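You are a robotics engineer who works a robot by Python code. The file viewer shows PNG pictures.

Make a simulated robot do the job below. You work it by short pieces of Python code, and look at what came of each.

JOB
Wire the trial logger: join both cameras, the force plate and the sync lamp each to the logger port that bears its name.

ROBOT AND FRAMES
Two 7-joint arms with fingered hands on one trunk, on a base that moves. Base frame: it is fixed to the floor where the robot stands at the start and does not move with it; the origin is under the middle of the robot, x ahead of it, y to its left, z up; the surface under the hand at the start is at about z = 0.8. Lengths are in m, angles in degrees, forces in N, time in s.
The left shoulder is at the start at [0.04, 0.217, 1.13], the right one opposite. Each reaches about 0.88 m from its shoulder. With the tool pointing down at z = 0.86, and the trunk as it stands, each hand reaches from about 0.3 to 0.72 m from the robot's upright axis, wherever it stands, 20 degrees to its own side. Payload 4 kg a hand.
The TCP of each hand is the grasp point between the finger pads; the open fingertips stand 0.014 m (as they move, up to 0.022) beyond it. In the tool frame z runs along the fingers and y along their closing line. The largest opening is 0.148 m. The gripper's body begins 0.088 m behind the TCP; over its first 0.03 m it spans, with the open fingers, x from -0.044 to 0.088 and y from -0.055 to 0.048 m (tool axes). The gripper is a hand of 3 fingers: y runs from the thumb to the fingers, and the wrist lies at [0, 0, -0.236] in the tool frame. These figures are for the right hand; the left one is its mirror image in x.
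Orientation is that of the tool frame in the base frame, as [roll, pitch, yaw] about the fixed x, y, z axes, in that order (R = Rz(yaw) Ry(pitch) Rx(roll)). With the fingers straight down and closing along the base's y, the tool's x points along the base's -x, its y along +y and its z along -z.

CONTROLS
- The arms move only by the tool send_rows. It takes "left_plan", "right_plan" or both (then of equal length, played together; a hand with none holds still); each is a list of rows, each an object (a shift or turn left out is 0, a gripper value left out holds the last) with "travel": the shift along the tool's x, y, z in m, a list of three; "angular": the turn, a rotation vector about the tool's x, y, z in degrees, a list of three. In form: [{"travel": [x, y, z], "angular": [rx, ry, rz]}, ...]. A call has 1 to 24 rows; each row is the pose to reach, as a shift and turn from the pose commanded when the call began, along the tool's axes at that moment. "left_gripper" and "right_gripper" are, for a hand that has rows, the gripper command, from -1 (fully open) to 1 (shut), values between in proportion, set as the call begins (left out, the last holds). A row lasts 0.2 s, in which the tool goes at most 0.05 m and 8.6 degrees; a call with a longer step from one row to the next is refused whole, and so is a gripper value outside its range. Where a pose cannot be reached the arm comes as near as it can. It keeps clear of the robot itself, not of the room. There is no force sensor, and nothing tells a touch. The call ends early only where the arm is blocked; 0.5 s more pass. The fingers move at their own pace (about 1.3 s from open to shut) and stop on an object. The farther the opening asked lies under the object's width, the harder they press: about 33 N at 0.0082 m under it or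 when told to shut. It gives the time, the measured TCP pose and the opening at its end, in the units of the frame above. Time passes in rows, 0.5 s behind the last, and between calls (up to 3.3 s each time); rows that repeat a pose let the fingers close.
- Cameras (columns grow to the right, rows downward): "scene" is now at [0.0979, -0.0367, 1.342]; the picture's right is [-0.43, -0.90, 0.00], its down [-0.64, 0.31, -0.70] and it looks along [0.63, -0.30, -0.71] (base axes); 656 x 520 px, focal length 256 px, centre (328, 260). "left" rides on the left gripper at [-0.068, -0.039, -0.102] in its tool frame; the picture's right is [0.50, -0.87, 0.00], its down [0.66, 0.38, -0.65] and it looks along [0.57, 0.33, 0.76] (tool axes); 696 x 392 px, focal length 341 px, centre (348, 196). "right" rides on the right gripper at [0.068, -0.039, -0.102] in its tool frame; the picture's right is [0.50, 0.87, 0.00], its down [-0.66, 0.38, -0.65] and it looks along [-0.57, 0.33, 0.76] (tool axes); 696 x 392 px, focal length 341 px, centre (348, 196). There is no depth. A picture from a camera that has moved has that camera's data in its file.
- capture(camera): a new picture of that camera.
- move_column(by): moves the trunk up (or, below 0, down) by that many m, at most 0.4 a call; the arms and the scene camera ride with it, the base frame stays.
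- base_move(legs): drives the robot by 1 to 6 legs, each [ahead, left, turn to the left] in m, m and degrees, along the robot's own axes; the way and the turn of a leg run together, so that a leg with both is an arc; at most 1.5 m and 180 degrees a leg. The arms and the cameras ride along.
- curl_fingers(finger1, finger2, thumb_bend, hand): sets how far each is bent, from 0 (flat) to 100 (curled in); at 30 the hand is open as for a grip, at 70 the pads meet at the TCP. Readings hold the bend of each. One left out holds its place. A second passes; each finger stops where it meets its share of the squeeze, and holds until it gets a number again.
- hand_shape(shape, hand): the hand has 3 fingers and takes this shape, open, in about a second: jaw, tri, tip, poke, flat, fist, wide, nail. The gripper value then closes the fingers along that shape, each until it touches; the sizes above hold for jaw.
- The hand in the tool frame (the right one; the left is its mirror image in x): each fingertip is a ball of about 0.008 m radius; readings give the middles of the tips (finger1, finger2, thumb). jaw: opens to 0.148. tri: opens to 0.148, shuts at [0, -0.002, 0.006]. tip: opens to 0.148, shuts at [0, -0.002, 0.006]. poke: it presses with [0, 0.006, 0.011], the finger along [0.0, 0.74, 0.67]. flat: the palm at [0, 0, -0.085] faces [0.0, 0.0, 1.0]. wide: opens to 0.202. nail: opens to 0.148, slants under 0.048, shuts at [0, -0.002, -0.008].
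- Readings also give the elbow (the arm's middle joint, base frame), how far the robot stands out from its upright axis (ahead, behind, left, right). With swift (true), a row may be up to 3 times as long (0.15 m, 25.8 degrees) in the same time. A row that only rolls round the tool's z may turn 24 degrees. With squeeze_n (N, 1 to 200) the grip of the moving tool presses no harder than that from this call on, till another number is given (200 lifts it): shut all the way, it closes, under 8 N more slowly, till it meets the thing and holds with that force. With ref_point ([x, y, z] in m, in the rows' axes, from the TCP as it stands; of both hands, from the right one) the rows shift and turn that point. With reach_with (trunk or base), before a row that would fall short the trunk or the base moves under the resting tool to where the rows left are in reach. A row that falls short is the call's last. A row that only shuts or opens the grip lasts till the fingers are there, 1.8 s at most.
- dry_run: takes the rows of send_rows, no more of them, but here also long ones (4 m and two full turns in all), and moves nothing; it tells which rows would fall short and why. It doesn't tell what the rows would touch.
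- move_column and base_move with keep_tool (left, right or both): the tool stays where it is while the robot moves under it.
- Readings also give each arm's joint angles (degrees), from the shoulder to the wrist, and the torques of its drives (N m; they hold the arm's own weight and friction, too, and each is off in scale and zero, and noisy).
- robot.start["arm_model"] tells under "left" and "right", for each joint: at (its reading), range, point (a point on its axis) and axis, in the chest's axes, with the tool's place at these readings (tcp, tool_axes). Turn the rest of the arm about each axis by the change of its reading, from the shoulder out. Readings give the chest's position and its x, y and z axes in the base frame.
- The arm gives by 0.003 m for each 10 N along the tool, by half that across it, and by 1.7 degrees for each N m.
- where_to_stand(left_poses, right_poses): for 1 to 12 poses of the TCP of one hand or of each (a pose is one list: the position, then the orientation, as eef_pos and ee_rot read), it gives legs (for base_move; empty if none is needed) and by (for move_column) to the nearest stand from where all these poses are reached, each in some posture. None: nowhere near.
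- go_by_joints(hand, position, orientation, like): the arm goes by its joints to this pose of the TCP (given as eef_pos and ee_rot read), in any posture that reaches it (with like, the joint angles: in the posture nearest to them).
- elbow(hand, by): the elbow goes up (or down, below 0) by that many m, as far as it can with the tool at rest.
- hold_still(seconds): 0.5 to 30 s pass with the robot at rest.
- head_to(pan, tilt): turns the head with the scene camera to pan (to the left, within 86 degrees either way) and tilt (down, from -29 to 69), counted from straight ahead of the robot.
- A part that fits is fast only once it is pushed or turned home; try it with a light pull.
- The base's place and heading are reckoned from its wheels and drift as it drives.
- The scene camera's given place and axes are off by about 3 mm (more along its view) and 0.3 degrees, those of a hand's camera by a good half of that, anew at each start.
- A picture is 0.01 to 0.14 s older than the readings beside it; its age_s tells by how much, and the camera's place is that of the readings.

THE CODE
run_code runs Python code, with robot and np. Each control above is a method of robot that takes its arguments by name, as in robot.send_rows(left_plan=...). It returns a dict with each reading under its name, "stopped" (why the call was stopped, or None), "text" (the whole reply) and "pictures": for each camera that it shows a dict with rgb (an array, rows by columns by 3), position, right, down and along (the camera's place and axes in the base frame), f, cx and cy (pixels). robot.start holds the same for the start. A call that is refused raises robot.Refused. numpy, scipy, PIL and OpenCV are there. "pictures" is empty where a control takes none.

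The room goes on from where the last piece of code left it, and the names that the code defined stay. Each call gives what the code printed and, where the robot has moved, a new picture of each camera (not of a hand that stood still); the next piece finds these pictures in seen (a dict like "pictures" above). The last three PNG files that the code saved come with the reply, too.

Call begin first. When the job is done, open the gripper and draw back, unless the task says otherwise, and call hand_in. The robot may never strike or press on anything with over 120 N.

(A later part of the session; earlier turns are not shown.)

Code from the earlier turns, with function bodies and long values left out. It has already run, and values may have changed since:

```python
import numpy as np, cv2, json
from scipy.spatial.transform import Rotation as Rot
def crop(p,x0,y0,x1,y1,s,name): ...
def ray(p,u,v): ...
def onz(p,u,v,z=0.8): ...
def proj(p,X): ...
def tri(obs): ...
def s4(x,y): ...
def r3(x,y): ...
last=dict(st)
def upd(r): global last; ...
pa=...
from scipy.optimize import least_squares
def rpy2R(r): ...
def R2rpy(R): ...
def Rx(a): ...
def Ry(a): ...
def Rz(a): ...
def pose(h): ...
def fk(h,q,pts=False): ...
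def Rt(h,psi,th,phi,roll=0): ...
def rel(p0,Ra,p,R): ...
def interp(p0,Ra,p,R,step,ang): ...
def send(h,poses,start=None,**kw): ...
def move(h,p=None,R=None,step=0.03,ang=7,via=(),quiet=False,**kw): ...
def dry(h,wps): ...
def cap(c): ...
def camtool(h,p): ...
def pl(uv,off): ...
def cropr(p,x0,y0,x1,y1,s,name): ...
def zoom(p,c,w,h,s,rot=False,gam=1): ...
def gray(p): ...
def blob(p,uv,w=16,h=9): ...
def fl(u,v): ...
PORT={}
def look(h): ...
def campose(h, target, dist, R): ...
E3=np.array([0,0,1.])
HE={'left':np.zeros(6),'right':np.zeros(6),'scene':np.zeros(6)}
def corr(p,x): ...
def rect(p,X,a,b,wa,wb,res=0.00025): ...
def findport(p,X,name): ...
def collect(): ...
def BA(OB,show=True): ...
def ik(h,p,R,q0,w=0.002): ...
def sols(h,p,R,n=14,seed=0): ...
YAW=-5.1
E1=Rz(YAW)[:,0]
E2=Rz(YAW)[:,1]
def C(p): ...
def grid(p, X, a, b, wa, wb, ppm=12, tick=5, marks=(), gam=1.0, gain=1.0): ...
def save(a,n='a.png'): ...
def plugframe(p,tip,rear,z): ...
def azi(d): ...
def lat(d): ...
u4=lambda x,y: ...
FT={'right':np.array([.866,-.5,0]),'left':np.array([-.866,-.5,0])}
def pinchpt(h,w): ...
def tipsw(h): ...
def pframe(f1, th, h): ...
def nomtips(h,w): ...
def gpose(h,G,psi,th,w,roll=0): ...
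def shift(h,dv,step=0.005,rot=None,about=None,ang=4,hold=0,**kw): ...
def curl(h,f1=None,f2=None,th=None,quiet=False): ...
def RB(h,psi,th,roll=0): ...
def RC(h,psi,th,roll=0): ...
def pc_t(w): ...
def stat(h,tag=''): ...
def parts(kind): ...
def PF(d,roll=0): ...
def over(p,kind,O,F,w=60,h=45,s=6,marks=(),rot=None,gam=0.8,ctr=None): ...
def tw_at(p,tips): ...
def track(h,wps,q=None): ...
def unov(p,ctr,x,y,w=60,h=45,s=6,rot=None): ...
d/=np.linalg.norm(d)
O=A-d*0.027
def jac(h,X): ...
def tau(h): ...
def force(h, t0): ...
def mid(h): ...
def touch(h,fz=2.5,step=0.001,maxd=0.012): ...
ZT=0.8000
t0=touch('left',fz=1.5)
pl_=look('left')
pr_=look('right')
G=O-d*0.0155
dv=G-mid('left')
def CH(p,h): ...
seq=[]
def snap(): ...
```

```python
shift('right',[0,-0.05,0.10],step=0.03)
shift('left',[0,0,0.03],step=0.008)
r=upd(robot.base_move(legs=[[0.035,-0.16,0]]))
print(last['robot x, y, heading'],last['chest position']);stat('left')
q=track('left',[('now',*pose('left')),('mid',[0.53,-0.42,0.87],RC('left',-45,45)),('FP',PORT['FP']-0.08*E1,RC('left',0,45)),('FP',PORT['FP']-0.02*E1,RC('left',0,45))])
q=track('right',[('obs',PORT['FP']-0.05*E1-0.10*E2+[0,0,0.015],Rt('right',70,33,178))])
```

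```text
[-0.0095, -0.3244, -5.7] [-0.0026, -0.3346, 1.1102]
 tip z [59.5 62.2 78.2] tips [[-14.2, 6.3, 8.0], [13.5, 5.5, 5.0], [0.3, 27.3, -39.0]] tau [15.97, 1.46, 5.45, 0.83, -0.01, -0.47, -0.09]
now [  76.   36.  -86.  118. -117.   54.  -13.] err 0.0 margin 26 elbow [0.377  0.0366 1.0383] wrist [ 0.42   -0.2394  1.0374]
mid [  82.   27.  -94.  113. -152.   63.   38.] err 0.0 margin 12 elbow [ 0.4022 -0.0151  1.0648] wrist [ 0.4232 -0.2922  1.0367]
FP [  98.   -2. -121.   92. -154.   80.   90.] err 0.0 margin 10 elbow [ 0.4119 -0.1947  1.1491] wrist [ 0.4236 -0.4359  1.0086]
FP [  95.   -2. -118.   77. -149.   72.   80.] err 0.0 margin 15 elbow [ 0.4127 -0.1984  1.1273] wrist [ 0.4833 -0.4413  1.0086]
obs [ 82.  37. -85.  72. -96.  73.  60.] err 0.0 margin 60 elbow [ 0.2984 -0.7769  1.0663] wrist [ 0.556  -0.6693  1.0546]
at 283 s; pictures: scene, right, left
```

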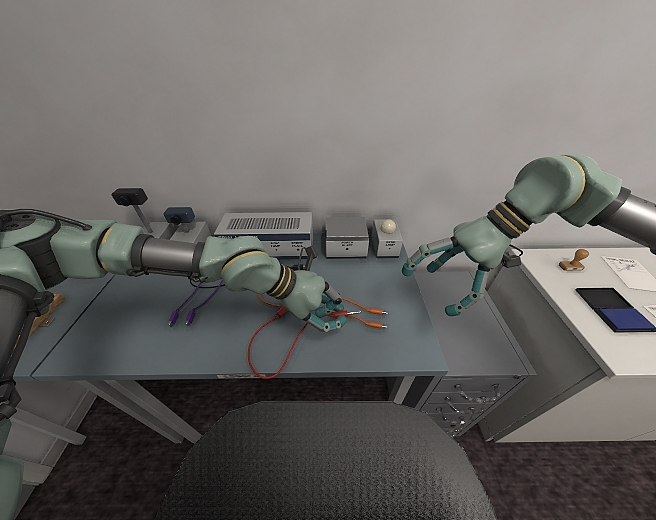

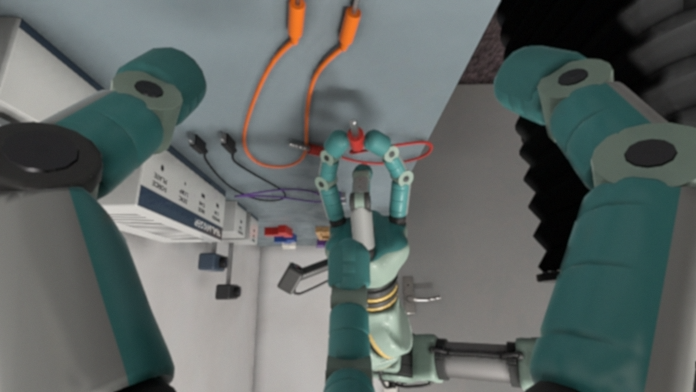

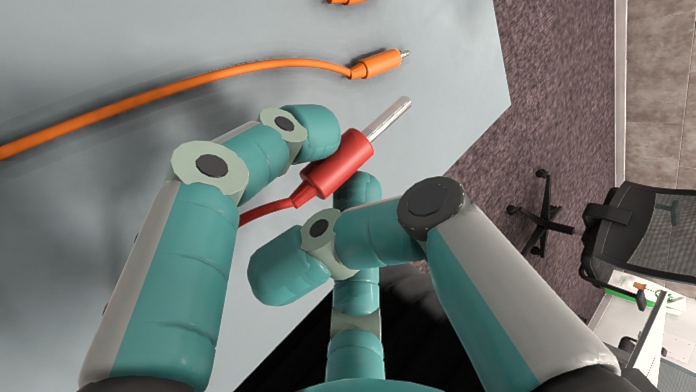

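```python
TB=np.array([[0,.075,-.055,.095,-.03,.112,-.0144],[30,.0658,-.0473,.0773,-.0157,.0823,.006],[45,.063,-.045,.064,-.012,.055,.0065],[55,.0582,-.0432,.0499,-.0105,.036,.0058],[66,.0456,-.039,.0315,-.008,.0154,.0062],[80,.0362,-.0382,.0129,-.0136,-.0075,-.0077],[100,.0313,-.0389,-.0031,-.0315,-.024,-.043]])
def spheres(h,p=None,R=None,bend=None):
    if p is None:p,R=pose(h)
    bend=last[h+'_bend'] if bend is None else bend
    sx=1 if h=='right' else -1;S=[]
    for b,e in zip(bend,[np.array([sx*.866,.5,0]),np.array([-sx*.866,.5,0]),np.array([0,-1.,0])]):
        v=[np.interp(b,TB[:,0],TB[:,i]) for i in range(1,7)];ch=[(0.033,-0.09),(v[0],v[1]),(v[2],v[3]),(v[4],v[5])]
        for a,c in zip(ch[:-1],ch[1:]):
            for t in(0.25,.5,.75,1): S.append(np.r_[e*(a[0]+(c[0]-a[0])*t)+np.array([0,0,a[1]+(c[1]-a[1])*t]),0.0105])
    S+=[[0,0,-0.115,0.046],[0,0,-0.16,0.036],[0,0,-0.2,0.042],[0,0,-0.24,0.055],np.r_[FT[h]*0.088+[0,0,-0.112],0.024],np.r_[FT[h]*0.095+[0,0,-0.14],0.012],np.r_[FT[h]*0.06+[0,0,-0.12],0.012]]
    S=np.array(S);S[:,:3]=S[:,:3]@R.T+p;return S
def boxes():
    B=[]
    for n,l,rr,dep,top in[('WC',.036,.036,.11,.029),('MC',.036,.036,.11,.029),('L1',.037,.229,.11,.059),('FP',.061,.061,.11,.042),('SL',.031,.031,.11,.029)]:
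        B.append((n,PORT[n],np.array([0,-rr,-.05]),np.array([dep,l,top])))
    B.append(('WChead',PORT['WC'],np.array([.015,-.04,.0]),np.array([.08,.04,.21])))
    B.append(('MChead',PORT['MC'],np.array([.015,-.04,.0]),np.array([.08,.04,.125])))
    B.append(('bulb',PORT['SL'],np.array([.02,-.02,.0]),np.array([.08,.02,.068])))
    return B
def clear(h,p=None,R=None,bend=None,other=None):
    S=spheres(h,p,R,bend);D=np.stack([E1,E2,E3],1);out={}
    out['desk']=(S[:,2]-S[:,3]).min()-0.802
    ds=[]
    for n,o,lo,hi in boxes():
        X=(S[:,:3]-o)@D;dd=np.linalg.norm(np.maximum(np.maximum(lo-X,X-hi),0),axis=1)-S[:,3];ds.append((dd.min(),n))
    out[min(ds)[1]]=min(ds)[0]
    T_=spheres('left' if h=='right' else 'right') if other is None else other
    out['other']=(np.linalg.norm(S[:,None,:3]-T_[None,:,:3],axis=2)-S[:,None,3]-T_[None,:,3]).min()
    return {k:int(round(v*1e3)) for k,v in out.items()}
c=np.mean(last['left_fingertips'][:2],0)
R=RC('left',0,45);G=PORT['FP']-E1*(0.025+0.030+0.0155)
Rf,pf=R,PORT['FP']-E1*0.0155-R@c
print(clear('left',G-R@c,R),clear('left',pf,Rf))
r=move('left',G-R@c,R,via=[(np.array([0.52,-0.43,0.87])-RC('left',-45,45)@c,RC('left',-45,45)),(G-R@c-E1*0.02+[0,0,0.01],R)],step=0.015,ang=5)
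Ro=Rt('right',72,33,178);po=PORT['FP']-0.065*E1-0.115*E2+[0,0,0.018]
print(clear('right',po,Ro),clear('right',po,Ro,other=spheres('left',pf,Rf)))
```

```text
{'desk': 28, 'FP': 62, 'other': 32} {'desk': 28, 'FP': 7, 'other': 42}
left at [ 0.5985 -0.4483  0.8516] err mm [0.1 3.6 0.9] deg [-0.2 -0.1  0. ] q [97.1, -0.3, -115.9, 90.7, -155.5, 83.9, 83.9]
{'desk': 24, 'SL': 13, 'other': 50} {'desk': 24, 'SL': 13, 'other': 17}
at 288 s; pictures: scene, left
```

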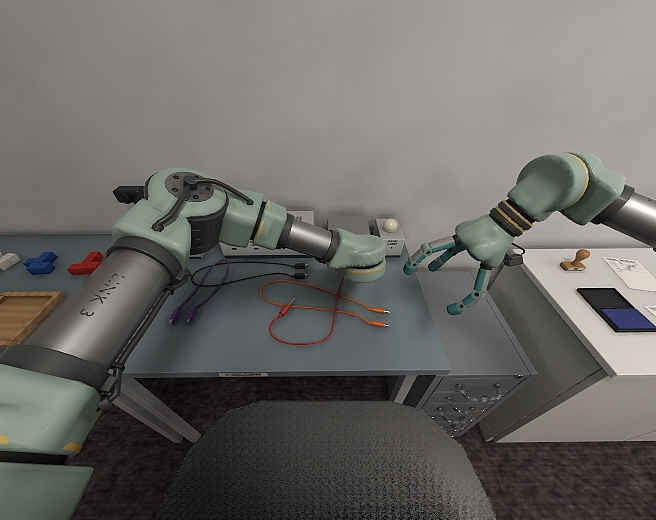

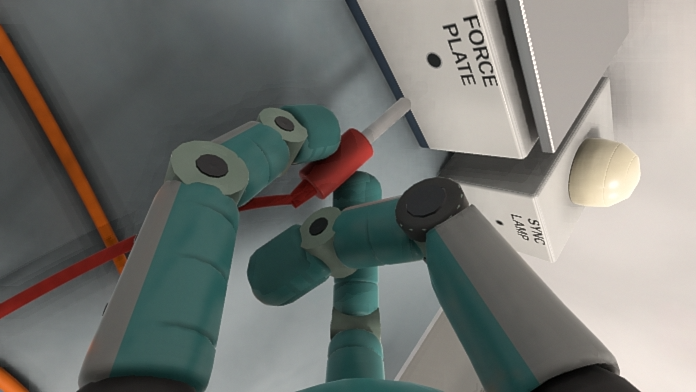

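```python
pl_=look('left');a=C(pl_)
o1,o2=blob(pl_,(434,60),10,10),blob(pl_,(500,222),7,7)
print(proj(a,PORT['FP']),o1,proj(a,PORT['SL']),o2)
print(onz(a,*o1,0.8412)-PORT['FP'],onz(a,*o2,0.8412)-PORT['SL'])
po=po-E1*0.008-E2*0.005
r=move('right',po,Ro,via=[(po-E1*0.03-E2*0.03+[0,0,0.07],Ro)],step=0.02)
pr_=look('right');b=C(pr_)
save(np.hstack([over(a,None,PORT['FP']-E1*0.02,PF(E1),marks=[PORT['FP']],w=70,h=70,s=5),over(b,None,PORT['FP']-E1*0.02,PF(E1),marks=[PORT['FP']],w=70,h=70,s=5)]))
```

```text
[433.3429  63.9324] [433.549   60.6835] [498.9649 223.2528] [499.0889 222.7319]
[ 0.0018  0.0005 -0.0008] [0.0002 0.0003 0.0001]
right at [ 0.5855 -0.5729  0.8572] err mm [-0.2 -2.  -2.8] deg [0.1 0.3 0.1] q [79.6, 42.2, -80.1, 77.1, -98.3, 77.7, 57.0]
at 292 s; pictures: scene, right, a.png
```

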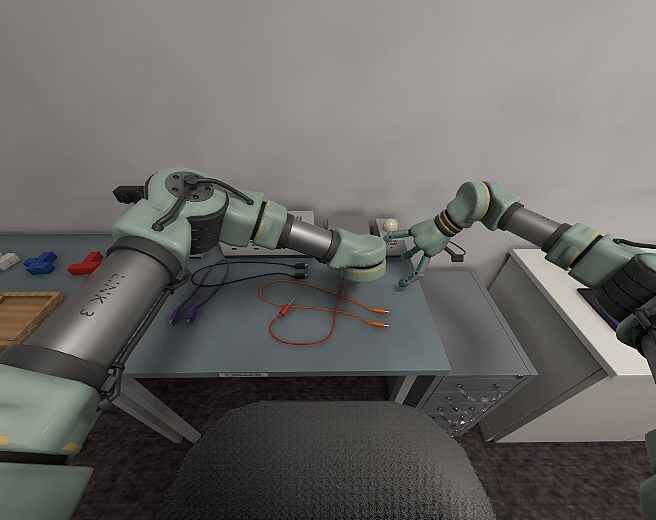

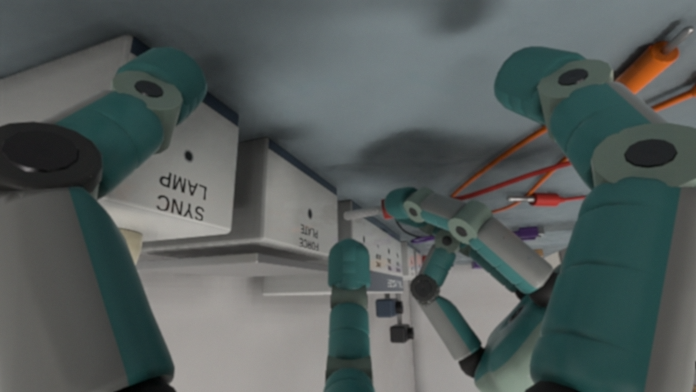

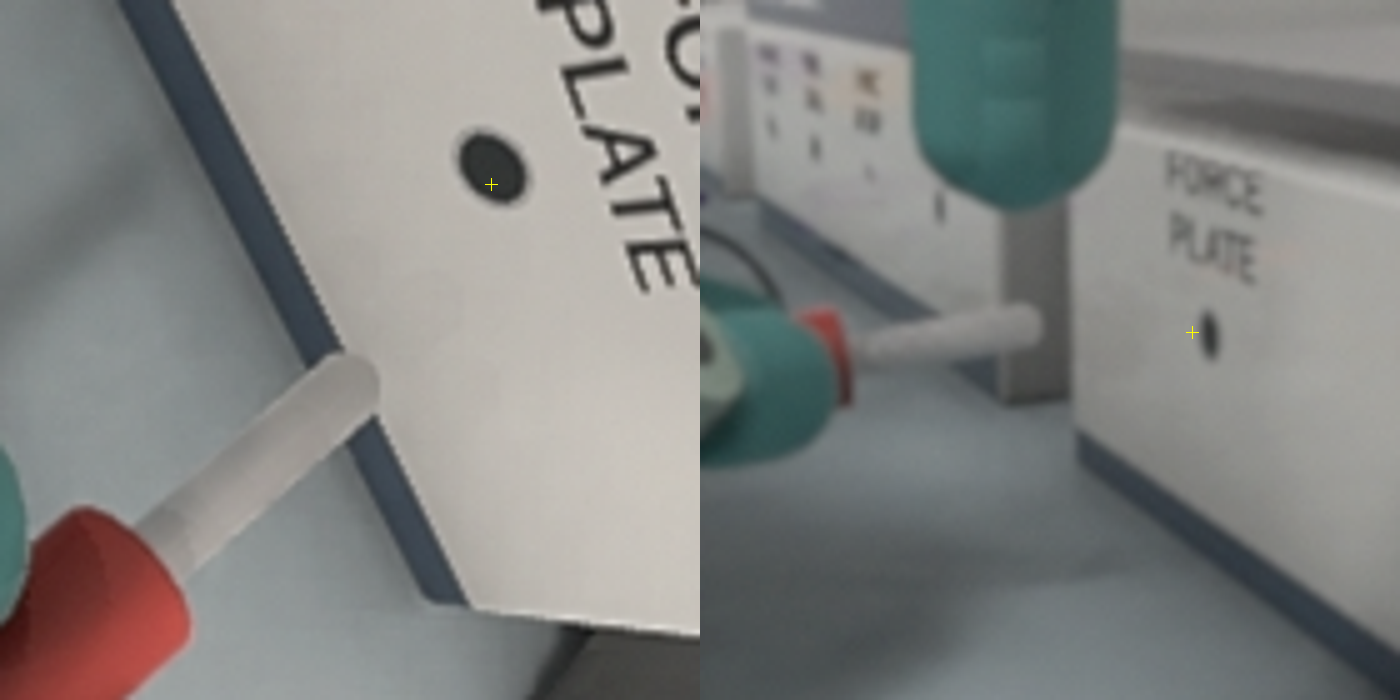

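```python
def align(p,X,uv):
    # shift camera sideways so that X is seen at uv
    q=dict(p);o,dd=ray(p,*uv);v=np.array(X)-o;q['position']=o+(v-dd*(v@dd));return q
def portpair(a,b,ua,ub):
    X,res=tri([(a,*ua),(b,*ub)]);print('port',X,res);return X,align(a,X,ua),align(b,X,ub)
def Fm(y,p_,r=0): return Rz(YAW+y)@Ry(-p_)@Rx(r)
def fitplug(O0,ang0,pts,lines=(),roll=False,prior=None):
    # pts: (cam,u,v,point in plug frame); lines: (cam,u,v,(y,z) offset of a line along the plug)
    def f(x):
        O=x[:3]*1e-3+O0;F=Fm(*x[3:5],x[5] if roll else 0);r=[]
        for cam,u,v,X in pts: r+=list(proj(cam,O+F@np.array(X))-[u,v])
        for cam,u,v,yz in lines:
            A=proj(cam,O+F@np.r_[0,yz]);B=proj(cam,O+F@np.r_[0.01,yz]);n=(B-A)/np.linalg.norm(B-A);r.append(n[0]*(v-A[1])-n[1]*(u-A[0]))
        r+=list((x[3:6]-ang0)*0.02)
        return np.array(r)
    s=least_squares(f,np.r_[0,0,0,ang0]);print('res',np.round(s.fun[:-3],1),'yaw,pitch,roll',np.round(s.x[3:],1))
    return s.x[:3]*1e-3+O0,Fm(*s.x[3:5],s.x[5] if roll else 0)
D=np.stack([E1,E2,E3],1)
ctr=PORT['FP']-E1*0.024;kw=dict(w=70,h=70,s=5)
ua=blob(pl_,(434,60),10,10);ub=blob(pr_,proj(b,PORT['FP'])-[3,0],6,8);print(ua,ub,unov(b,ctr,510,335,**kw)[1:])
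A1=unov(a,ctr,347,384,**kw)[1:];B1=unov(b,ctr,321,325,**kw)[1:];A2=unov(a,ctr,168,545,**kw)[1:];B2=unov(b,ctr,165,353,**kw)[1:]
P,a2,b2=portpair(a,b,ua,ub)
O,F=fitplug(mid('left')+E1*0.015,np.array([0,5,0.]),[(a2,*A1,[0.027,0,0]),(b2,*B1,[0.027,0,0])],[(a2,*A2,(0,0)),(b2,*B2,(0,0))])
print('tip rel port',(O+F[:,0]*0.03-P)@D*1e3,'pinch in plug',(mid('left')-O)@F*1e3)
save(np.hstack([over(a2,'R',O,F,marks=[P],w=90,h=80,s=4),over(b2,'R',O,F,marks=[P],w=90,h=80,s=4)]))
```

```text
[433.549   60.6835] [310.0404 213.8401] (310.0, 214.0)
port [ 0.6719 -0.458   0.8408] [array([ 0.9, -0.3]), array([ 0.3, -0.4])]
res [-0.1  0.  -0.2  0.2 -0.  -0. ] yaw,pitch,roll [-3.9  5.5  0. ]
tip rel port [-28.7099  -0.2773   5.3765] pinch in plug [-14.9368   0.4187   1.1158]
at 292 s; pictures: a.png
```

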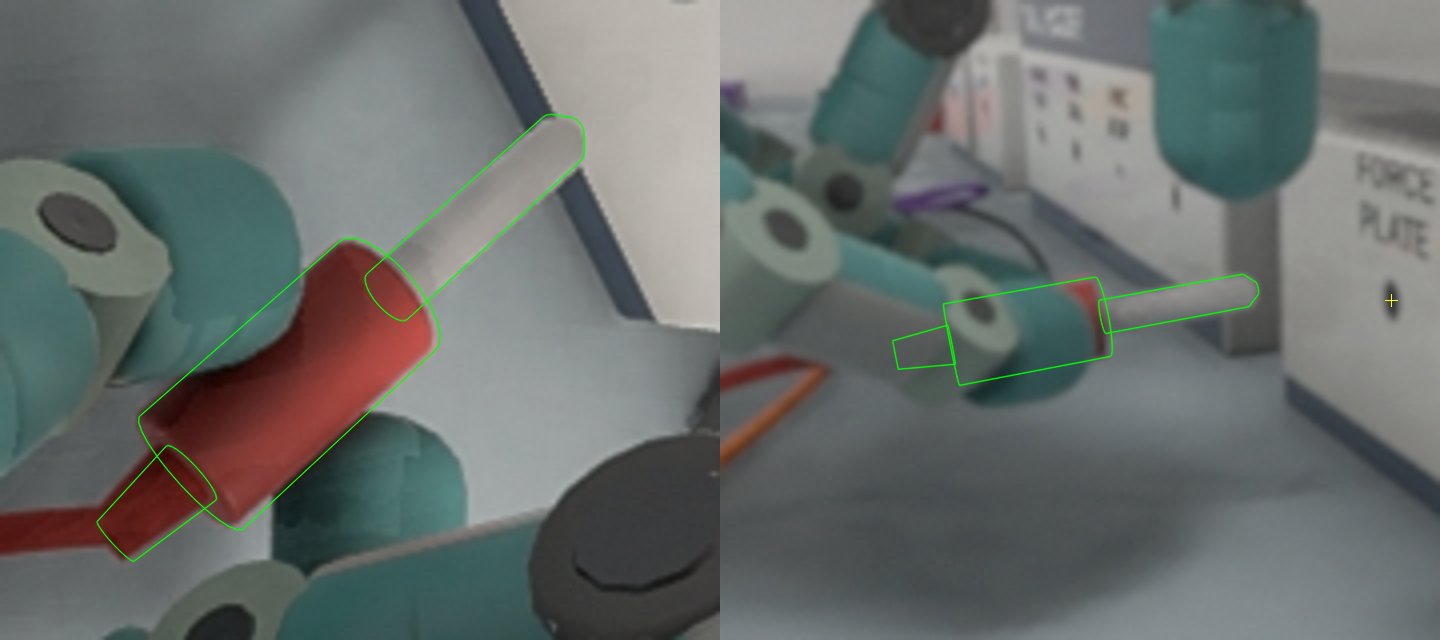

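```python
def CM(p): return np.stack([p['right'],p['down'],p['along']],1)
def tocam(p,O,F): return CM(p).T@(O-p['position']),CM(p).T@F
def fromcam(p,Oc,Fc): return p['position']+CM(p)@Oc,CM(p)@Fc
def square(h,O,F,P,L,gap,roll=False,step=0.004,off=(0,0)):
    tip=O+F[:,0]*L
    if roll: rv=Rot.from_matrix(D@F.T).as_rotvec(degrees=True)
    else:
        cr=np.cross(F[:,0],E1);rv=np.degrees(cr/max(np.linalg.norm(cr),1e-9)*np.arcsin(np.linalg.norm(cr)))
    dv=P-E1*gap+E2*off[0]+E3*off[1]-tip;print('move',np.round(dv@D*1e3,1),'rot',np.round(rv@D,1))
    shift(h,dv,rot=rv,about=tip,step=step,ang=2)
HAND=tocam(a2,O,F)
square('left',O,F,P,0.03,0.005)
def both(kind,P,h='left',obs='right',w=60,hh=50,s=6,wb=10):
    global pa,pb,a2,b2,O,F,Pm
    pa=look(h);pb=dict(cap(obs));pb['hand']=obs;a,b=C(pa),C(pb)
    return a,b
a,b=both('R',P)
ua=blob(pa,proj(a,P),12,12);ub=blob(pb,proj(b,P),6,8)
P,a2,b2=portpair(a,b,ua,ub);O,F=fromcam(a2,*HAND)
print('tip rel port',(O+F[:,0]*0.03-P)@D*1e3,F[:,0]@D)
kw=dict(w=60,h=50,s=6);ctr=P-E1*0.012
save(np.hstack([over(a2,'R',O,F,marks=[P],ctr=ctr,**kw),over(b2,'R',O,F,marks=[P],ctr=ctr,**kw)]))
```

```text
move [23.7  0.3 -5.4] rot [-0.   5.5  3.9]
port [ 0.6721 -0.4574  0.8404] [array([ 1.6, -0.4]), array([ 0.6, -0.6])]
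tip rel port [-5.302   0.3042  0.0008] [ 1.     -0.003  -0.0008]
at 295 s; pictures: scene, left, a.png
```

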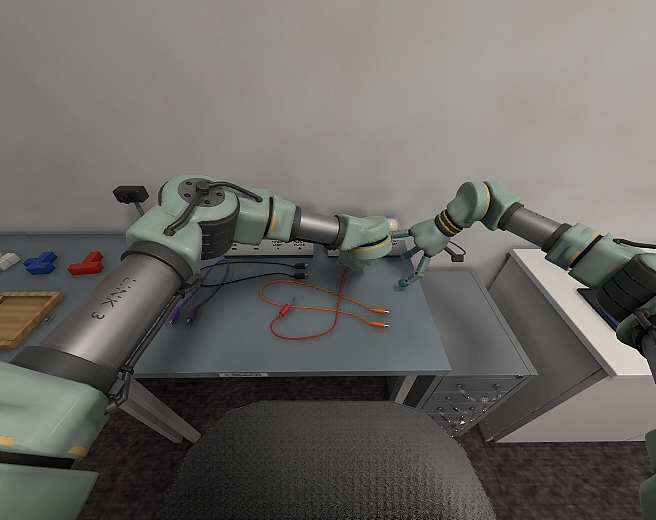

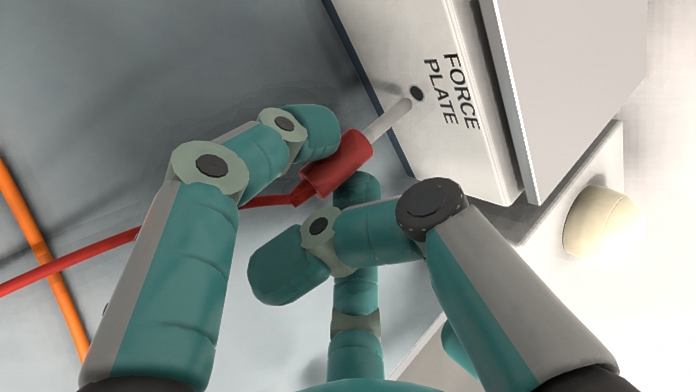

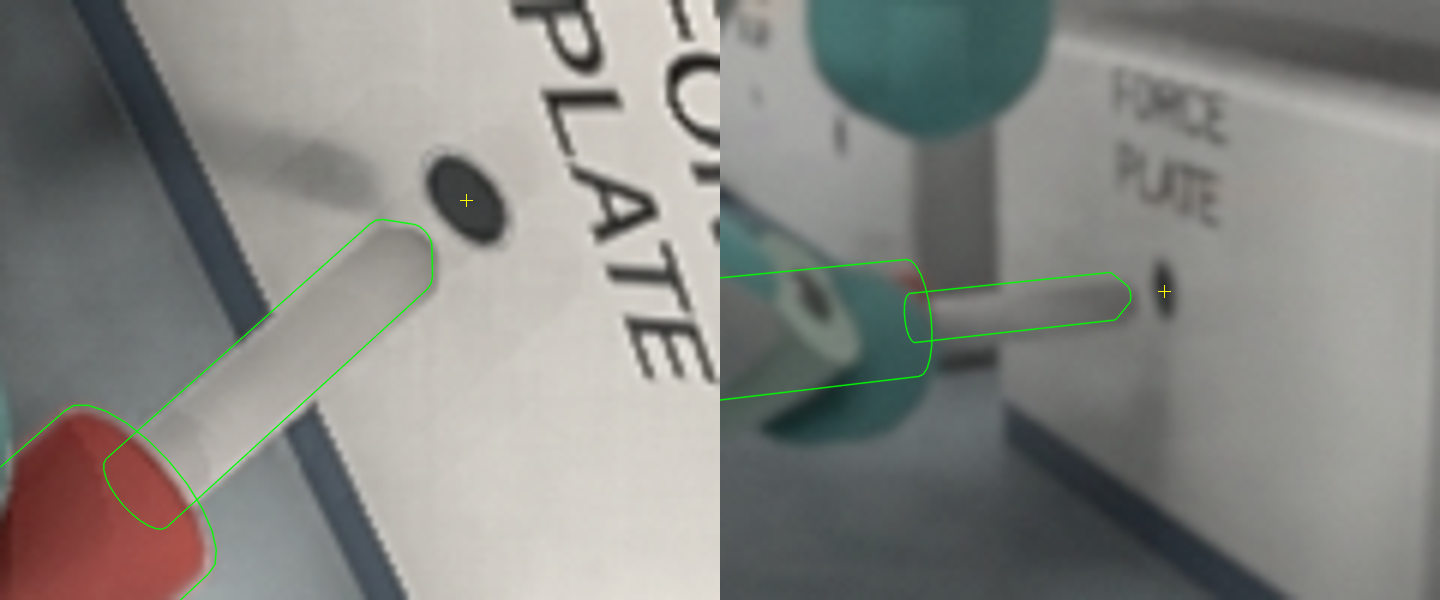

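```python
def push(h,dist,step,fmax,t0,lat_=(0,0)):
    done=0
    while done<dist-1e-6:
        s=min(step,dist-done);shift(h,E1*s+E2*lat_[0]+E3*lat_[1],step=0.0015);lat_=(0,0);done+=s
        F_=force(h,t0);print('  cmd %.1f'%(done*1e3),'mid',np.round((mid(h)-P)@D*1e3,1),'F',np.round(F_,1))
        if np.linalg.norm(F_)>fmax or last.get('stopped'): break
    return done
t0=tau('left')
push('left',0.015,0.003,7,t0,(0,0.0004))
def view(kind,h='left',obs='right',back=0.014):
    global pa,pb,a2,b2,O,F
    pa=dict(cap(h));pa['hand']=h;pb=dict(cap(obs));pb['hand']=obs;a2,b2=C(pa),C(pb);O,F=fromcam(a2,*HAND)
    kw=dict(w=60,h=50,s=6);ctr=P-E1*back
    save(np.hstack([over(a2,kind,O,F,marks=[P],ctr=ctr,**kw),over(b2,kind,O,F,marks=[P],ctr=ctr,**kw)]))
view('R')
```

```text
cmd 3.0 mid [-46.7   1.9   1.3] F [0.8 0.6 0.3]
  cmd 6.0 mid [-43.6  -0.6   0.8] F [-0.6 -0.   0.8]
  cmd 9.0 mid [-40.7   0.4   2.1] F [ 0.6 -0.4 -0.8]
  cmd 12.0 mid [-37.6   0.2   1.3] F [0.3 0.6 0.3]
  cmd 15.0 mid [-34.5  -0.1   1.4] F [-0.4  0.5  0.1]
at 300 s; pictures: scene, left, a.png
```

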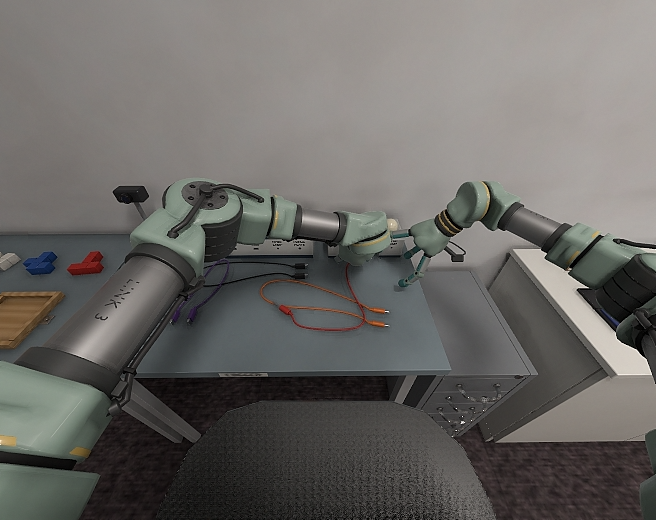

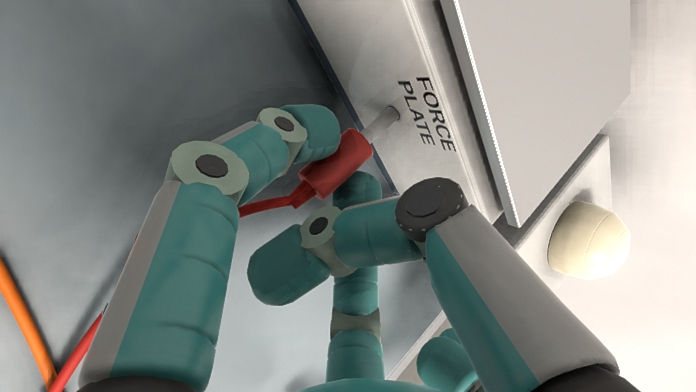

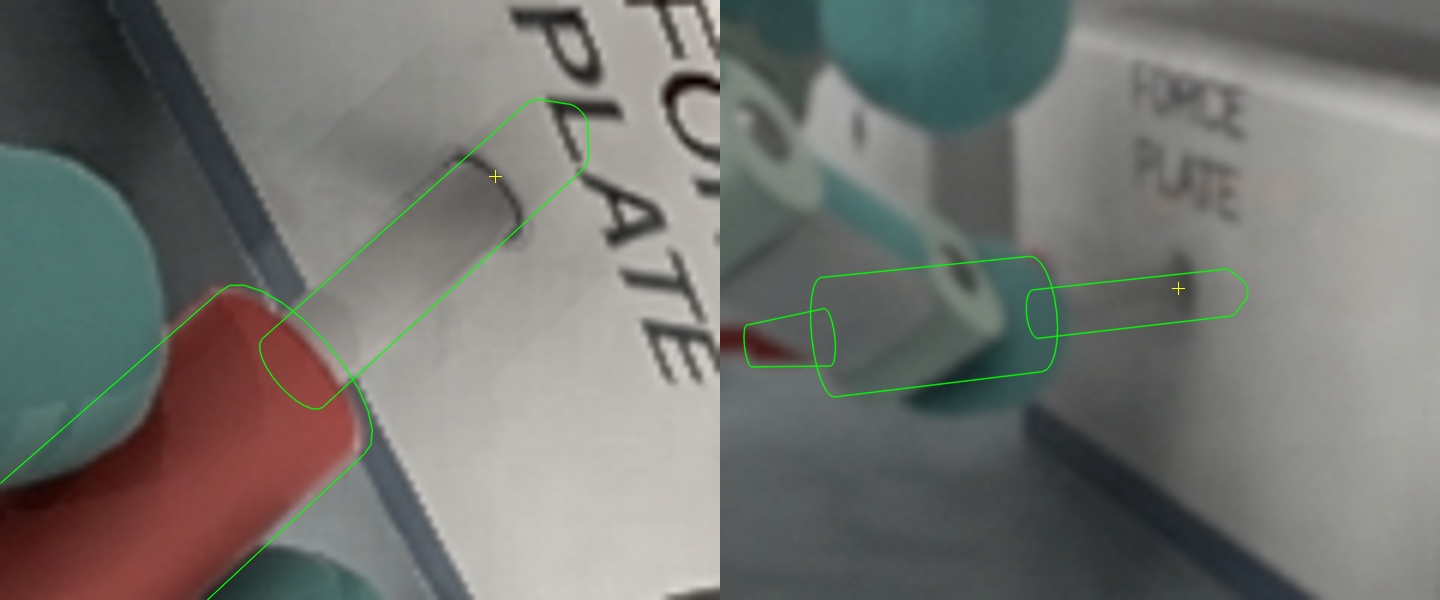

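```python
push('left',0.012,0.003,7,t0)
push('left',0.009,0.0015,9,t0)
view('R');print(clear('left'))
```

```text
cmd 3.0 mid [-33.1  -1.6   1.9] F [-2.1  0.4  1.1]
  cmd 6.0 mid [-29.9   0.3   2.2] F [-1.1 -0.1  0.7]
  cmd 9.0 mid [-26.2   0.5   1.7] F [-1.9  0.2  1.7]
  cmd 12.0 mid [-22.3  -0.8   2.7] F [-1.4  0.2  0.4]
  cmd 1.5 mid [-21.9   0.4   2.4] F [-1.3  0.6  0.4]
  cmd 3.0 mid [-19.3  -0.4   2.2] F [-0.7  0.3  0. ]
  cmd 4.5 mid [-17.    0.6   1.8] F [-0.7  0.4  2.2]
  cmd 6.0 mid [-14.7   0.7   1.6] F [-0.2  0.6  0.7]
  cmd 7.5 mid [-10.    1.6   6.8] F [ 0.3 -0.6  0. ]
  cmd 9.0 mid [-9.7  3.3  7.3] F [-2.9  0.8  2.1]
{'desk': 32, 'FP': 3, 'other': 17}
at 309 s; pictures: scene, left, a.png
```

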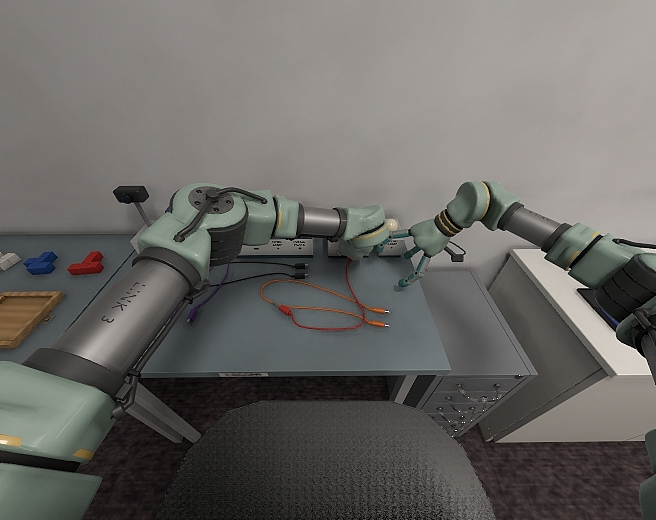

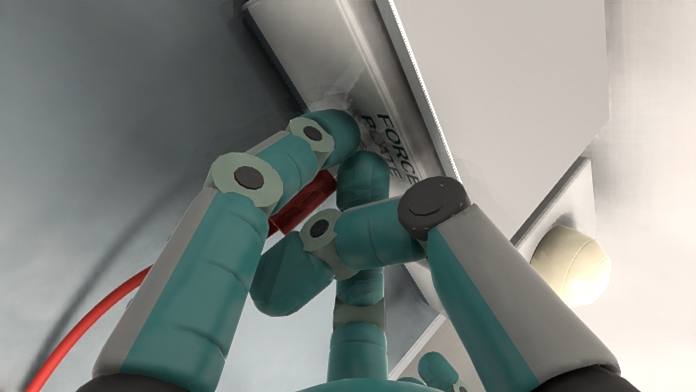

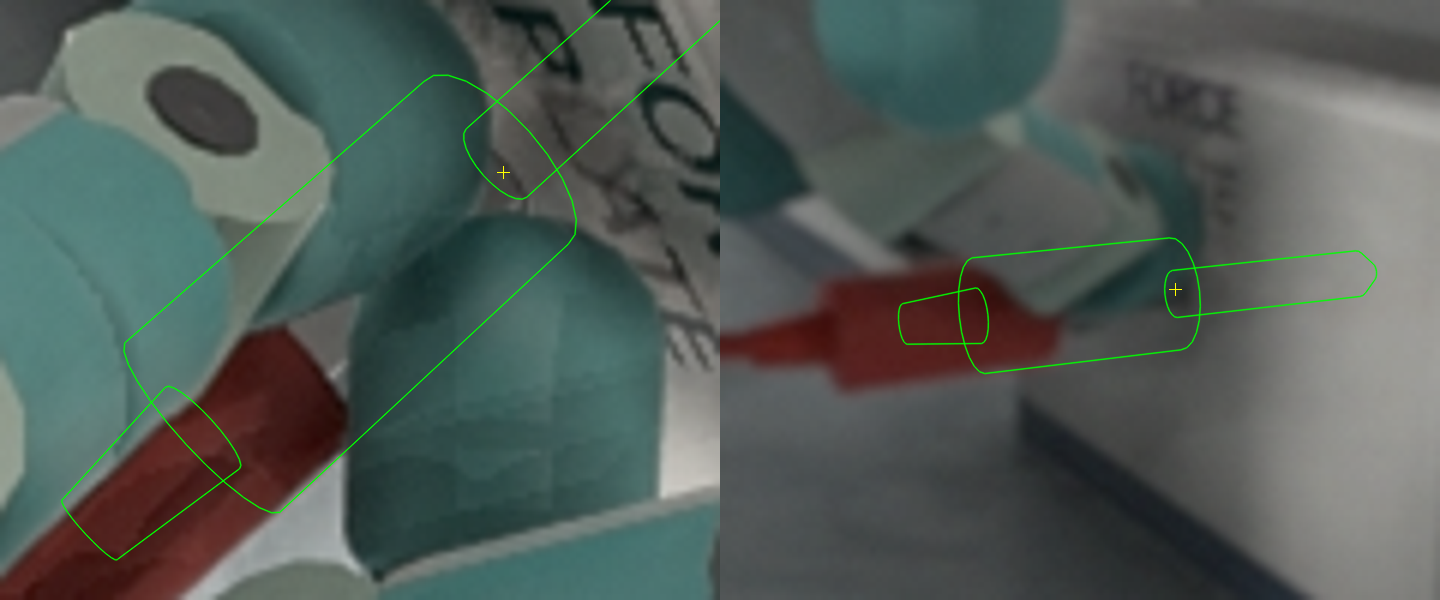

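```python
shift('left',-E1*0.003+E3*0.012,step=0.003)
curl('left',60,60,None)
shift('left',-E1*0.03+E3*0.003,step=0.005)
a,b=both('R',P);O=P-E1*0.019;F=D.copy();kw=dict(w=80,h=60,s=4);ctr=P-E1*0.025
save(np.hstack([over(a,'R',O,F,marks=[P],ctr=ctr,**kw),over(b,'R',O,F,marks=[P],ctr=ctr,**kw)]))
print((mid('left')-P)@D*1e3)
```

```text
bend [61.0, 65.0, 100.0] tips [[-20.1, 10.3, 9.9], [16.5, 8.7, 4.9], [0.4, 27.2, -43.7]]
[-52.3201  -1.1201  12.0844]
at 314 s; pictures: scene, left, a.png
```

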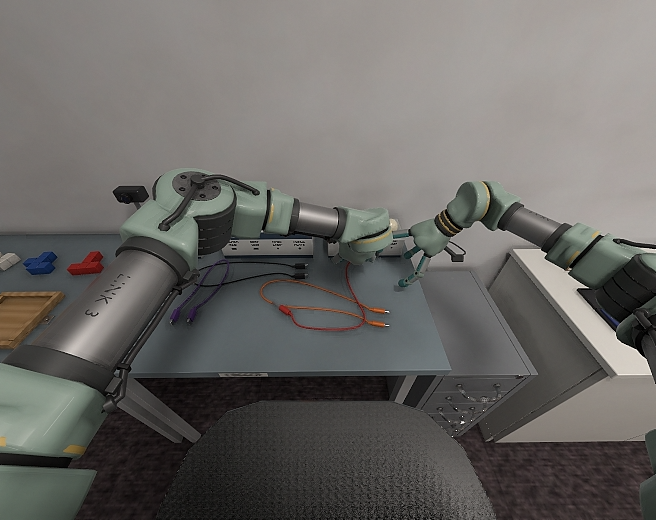

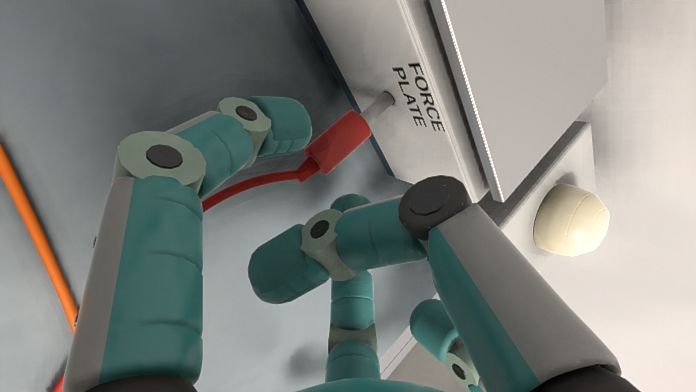

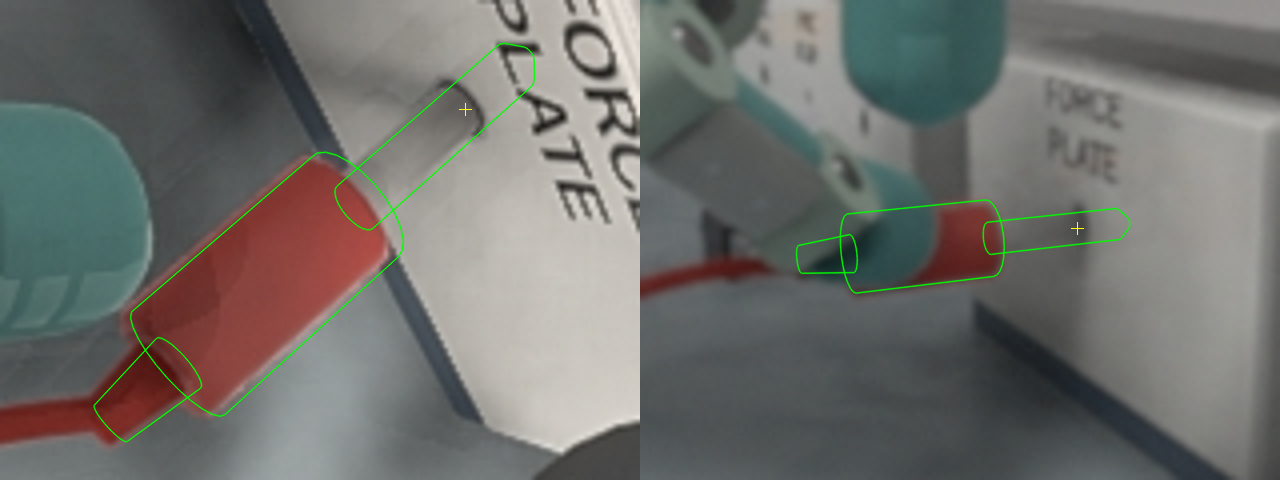

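```python
curl('left',60,60,None)
G=P-E1*0.042-E3*0.0045
shift('left',G-mid('left'),step=0.003,squeeze_n=33)
t0=tau('left');print((mid('left')-P)@D*1e3)
seq=[];snap()
curl('left',76,76,None);snap();print((mid('left')-P)@D*1e3,np.round(force('left',t0),1))
upd(robot.hold_still(seconds=1.5));snap();print((mid('left')-P)@D*1e3,np.round(force('left',t0),1))
def strip(kind=None,ctr=None,O=None,F=D,w=60,hh=45,h='left',obs='right'):
    s=max(2,int(1500/(2*w*len(seq))));ctr=P-E1*0.022 if ctr is None else ctr;O=P if O is None else O
    save(np.vstack([np.hstack([over(CH(a,h),kind,O,F,s=s,w=w,h=hh,ctr=ctr) for a,b,t in seq]),np.hstack([over(CH(b,obs),kind,O,F,s=s,w=w,h=hh,marks=t,ctr=ctr) for a,b,t in seq])]))
strip()
```

```text
bend [60.0, 60.0, 100.0] tips [[-23.4, 12.7, 5.6], [23.2, 12.5, 5.9], [-0.2, 28.2, -38.4]]
[-40.9546   0.8982  -4.7156]
 tip z [35.7 35.5 59.7] tips [[-23.4, 12.7, 5.6], [23.2, 12.5, 5.9], [-0.2, 28.2, -38.4]] tau [18.86, 0.16, 4.64, -1.3, -0.69, -0.2, -0.04]
bend [68.0, 68.0, 100.0] tips [[-13.5, 3.8, 4.8], [13.0, 4.1, 4.4], [-0.2, 28.2, -38.4]]
 tip z [40.  40.1 57.7] tips [[-13.5, 3.8, 4.8], [13.0, 4.1, 4.4], [-0.2, 28.2, -38.4]] tau [20.6, 1.05, 5.11, -1.66, -1.39, -0.24, -0.01]
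[-36.6144  -0.1051  -0.3151] [-1.2 -0.6 -3. ]
 tip z [40.  40.1 57.8] tips [[-13.5, 3.8, 4.8], [13.0, 4.1, 4.4], [-0.2, 28.2, -38.4]] tau [20.7, 1.48, 5.33, -1.74, -1.4, -0.3, 0.02]
[-36.5249  -0.0967  -0.3149] [-1.1 -0.4 -3.2]
at 319 s; pictures: scene, left, a.png
```

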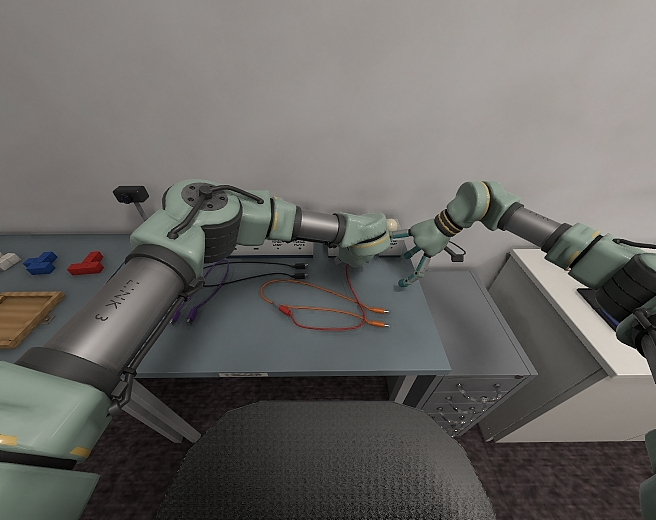

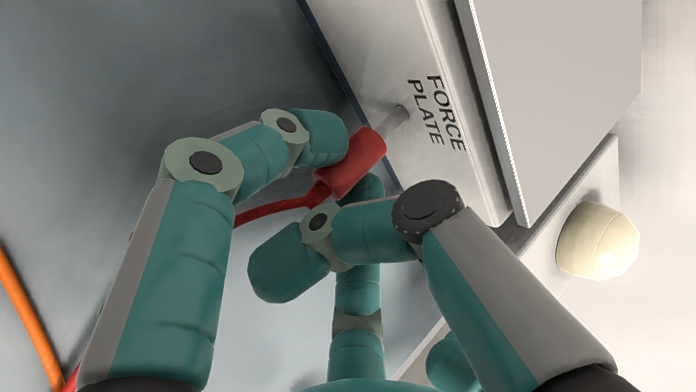

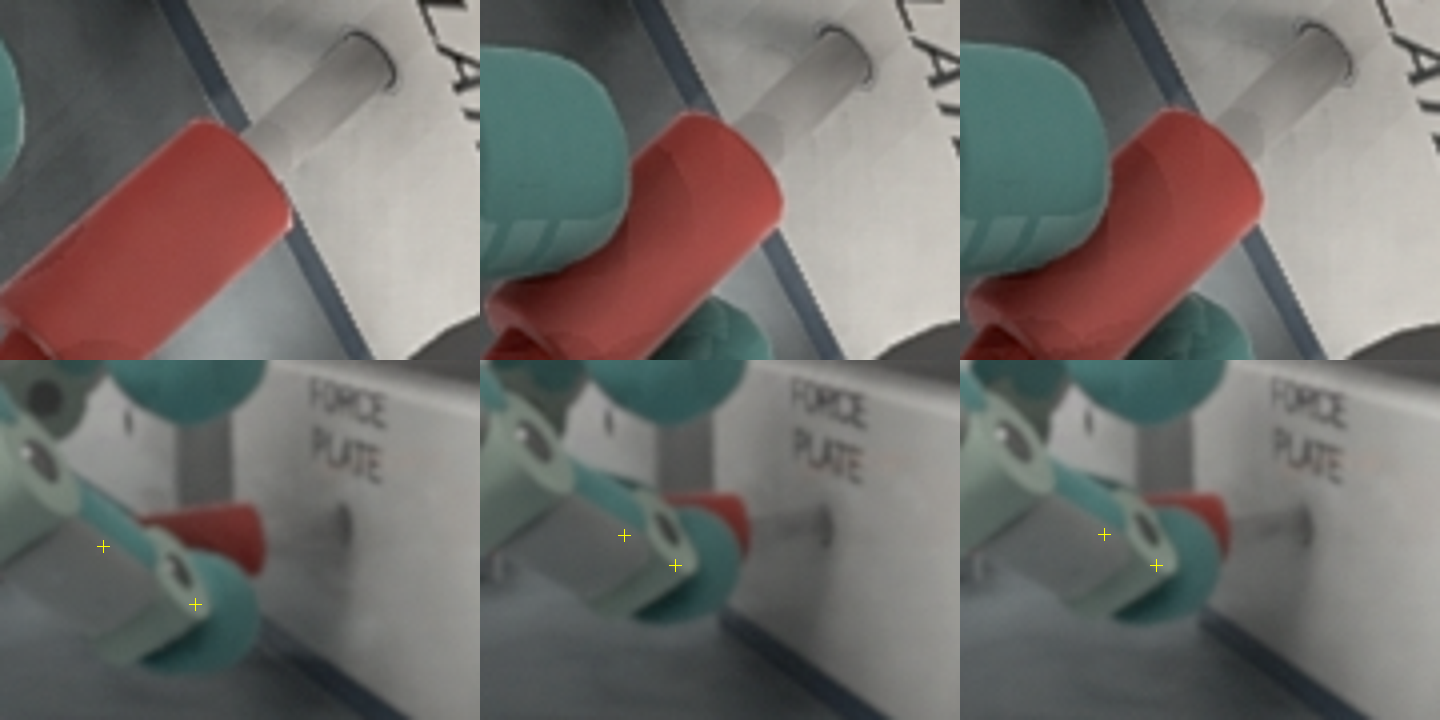

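```python
def cmask(p,kind):
    hsv=cv2.cvtColor(np.asarray(p['rgb']).astype(np.uint8),cv2.COLOR_RGB2HSV).astype(int);H,S_,Vv=hsv[...,0],hsv[...,1],hsv[...,2]
    if kind=='R':return((H<7)|(H>172))&(S_>110)&(Vv>25)
    if kind=='O':return(H>=6)&(H<20)&(S_>130)&(Vv>30)
    if kind=='P':return(H>125)&(H<155)&(S_>70)&(Vv>20)
    if kind=='B':return(Vv<55)&(S_<90)
def frontpx(p,kind,h='left'):
    a=CH(p,h);m=mid(h);A=proj(a,m);B=proj(a,m+E1*0.01);n=(B-A)/np.linalg.norm(B-A)
    vv,uu=np.nonzero(cmask(p,kind));s=np.stack([uu,vv],1)-A;k=(np.abs(s@[-n[1],n[0]])<20)&(np.abs(s@n)<70)
    return np.percentile((np.stack([uu,vv],1)@n)[k],99.3)*10/np.linalg.norm(B-A) if k.sum()>20 else np.nan,n
def push2(h,dist,step,fmax,t0,kind,slipmax=2.5):
    p=cap(h);_,n=frontpx(p,kind,h);m=mid(h);a=CH(p,h);A=proj(a,m);sc=10/np.linalg.norm(proj(a,m+E1*0.01)-A)
    def fr(p):
        vv,uu=np.nonzero(cmask(p,kind));s=np.stack([uu,vv],1)-A;k=(np.abs(s@[-n[1],n[0]])<20)&(np.abs(s@n)<70)
        return np.percentile(s[k]@n,99.3)*sc if k.sum()>20 else np.nan
    f0=fr(p);done=0
    while done<dist-1e-6:
        s=min(step,dist-done);shift(h,E1*s,step=0.0015);done+=s
        F_=force(h,t0);sl=f0-fr(cap(h));print('  cmd %.1f'%(done*1e3),'mid',np.round((mid(h)-P)@D*1e3,1),'F',np.round(F_,1),'plug back in hand %.1f'%sl)
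        if np.linalg.norm(F_)>fmax or last.get('stopped') or not abs(sl)<slipmax: break
shift('left',-E3*0.002);print(np.round(force('left',t0),1))
seq=[];snap()
push2('left',0.022,0.002,15,t0,'R',4);snap();strip()
```

```text
[-2.8 -0.1 -1.5]
 tip z [41.  41.1 58.8] tips [[-13.5, 3.8, 4.8], [13.0, 4.1, 4.4], [-0.2, 28.2, -38.4]] tau [20.18, 0.95, 4.91, -2.2, -1.43, -0.38, -0.05]
  cmd 2.0 mid [-35.8   0.6   0.6] F [-2.1 -0.  -2. ] plug back in hand 0.0
  cmd 4.0 mid [-31.9  -0.3   0.6] F [-1.8  0.1 -2.7] plug back in hand 0.2
  cmd 6.0 mid [-31.    0.9   0.6] F [-2.6 -0.4 -2.1] plug back in hand 0.2
  cmd 8.0 mid [-30.    2.2  -0. ] F [-3.4 -0.7 -2.5] plug back in hand 0.3
  cmd 10.0 mid [-28.7   0.7  -0.7] F [-4.3  0.1 -2.7] plug back in hand 0.5
  cmd 12.0 mid [-27.    0.5  -0.7] F [-6.7 -0.1 -2.4] plug back in hand 1.2
  cmd 14.0 mid [-26.2  -0.1  -1.6] F [-7.3  0.4 -2.3] plug back in hand 1.7
  cmd 16.0 mid [-25.4   0.4   0.3] F [-8.8 -0.7 -2.3] plug back in hand 2.5
  cmd 18.0 mid [-23.9  -0.   -2.4] F [-10.2   0.2  -0.4] plug back in hand 4.1
 tip z [38.3 37.5 57.4] tips [[-13.0, 5.3, 5.1], [12.1, 6.1, 5.4], [-0.2, 28.2, -38.4]] tau [21.64, 3.06, 4.42, -4.19, -2.6, -0.97, -0.08]
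at 326 s; pictures: scene, left, a.png
```

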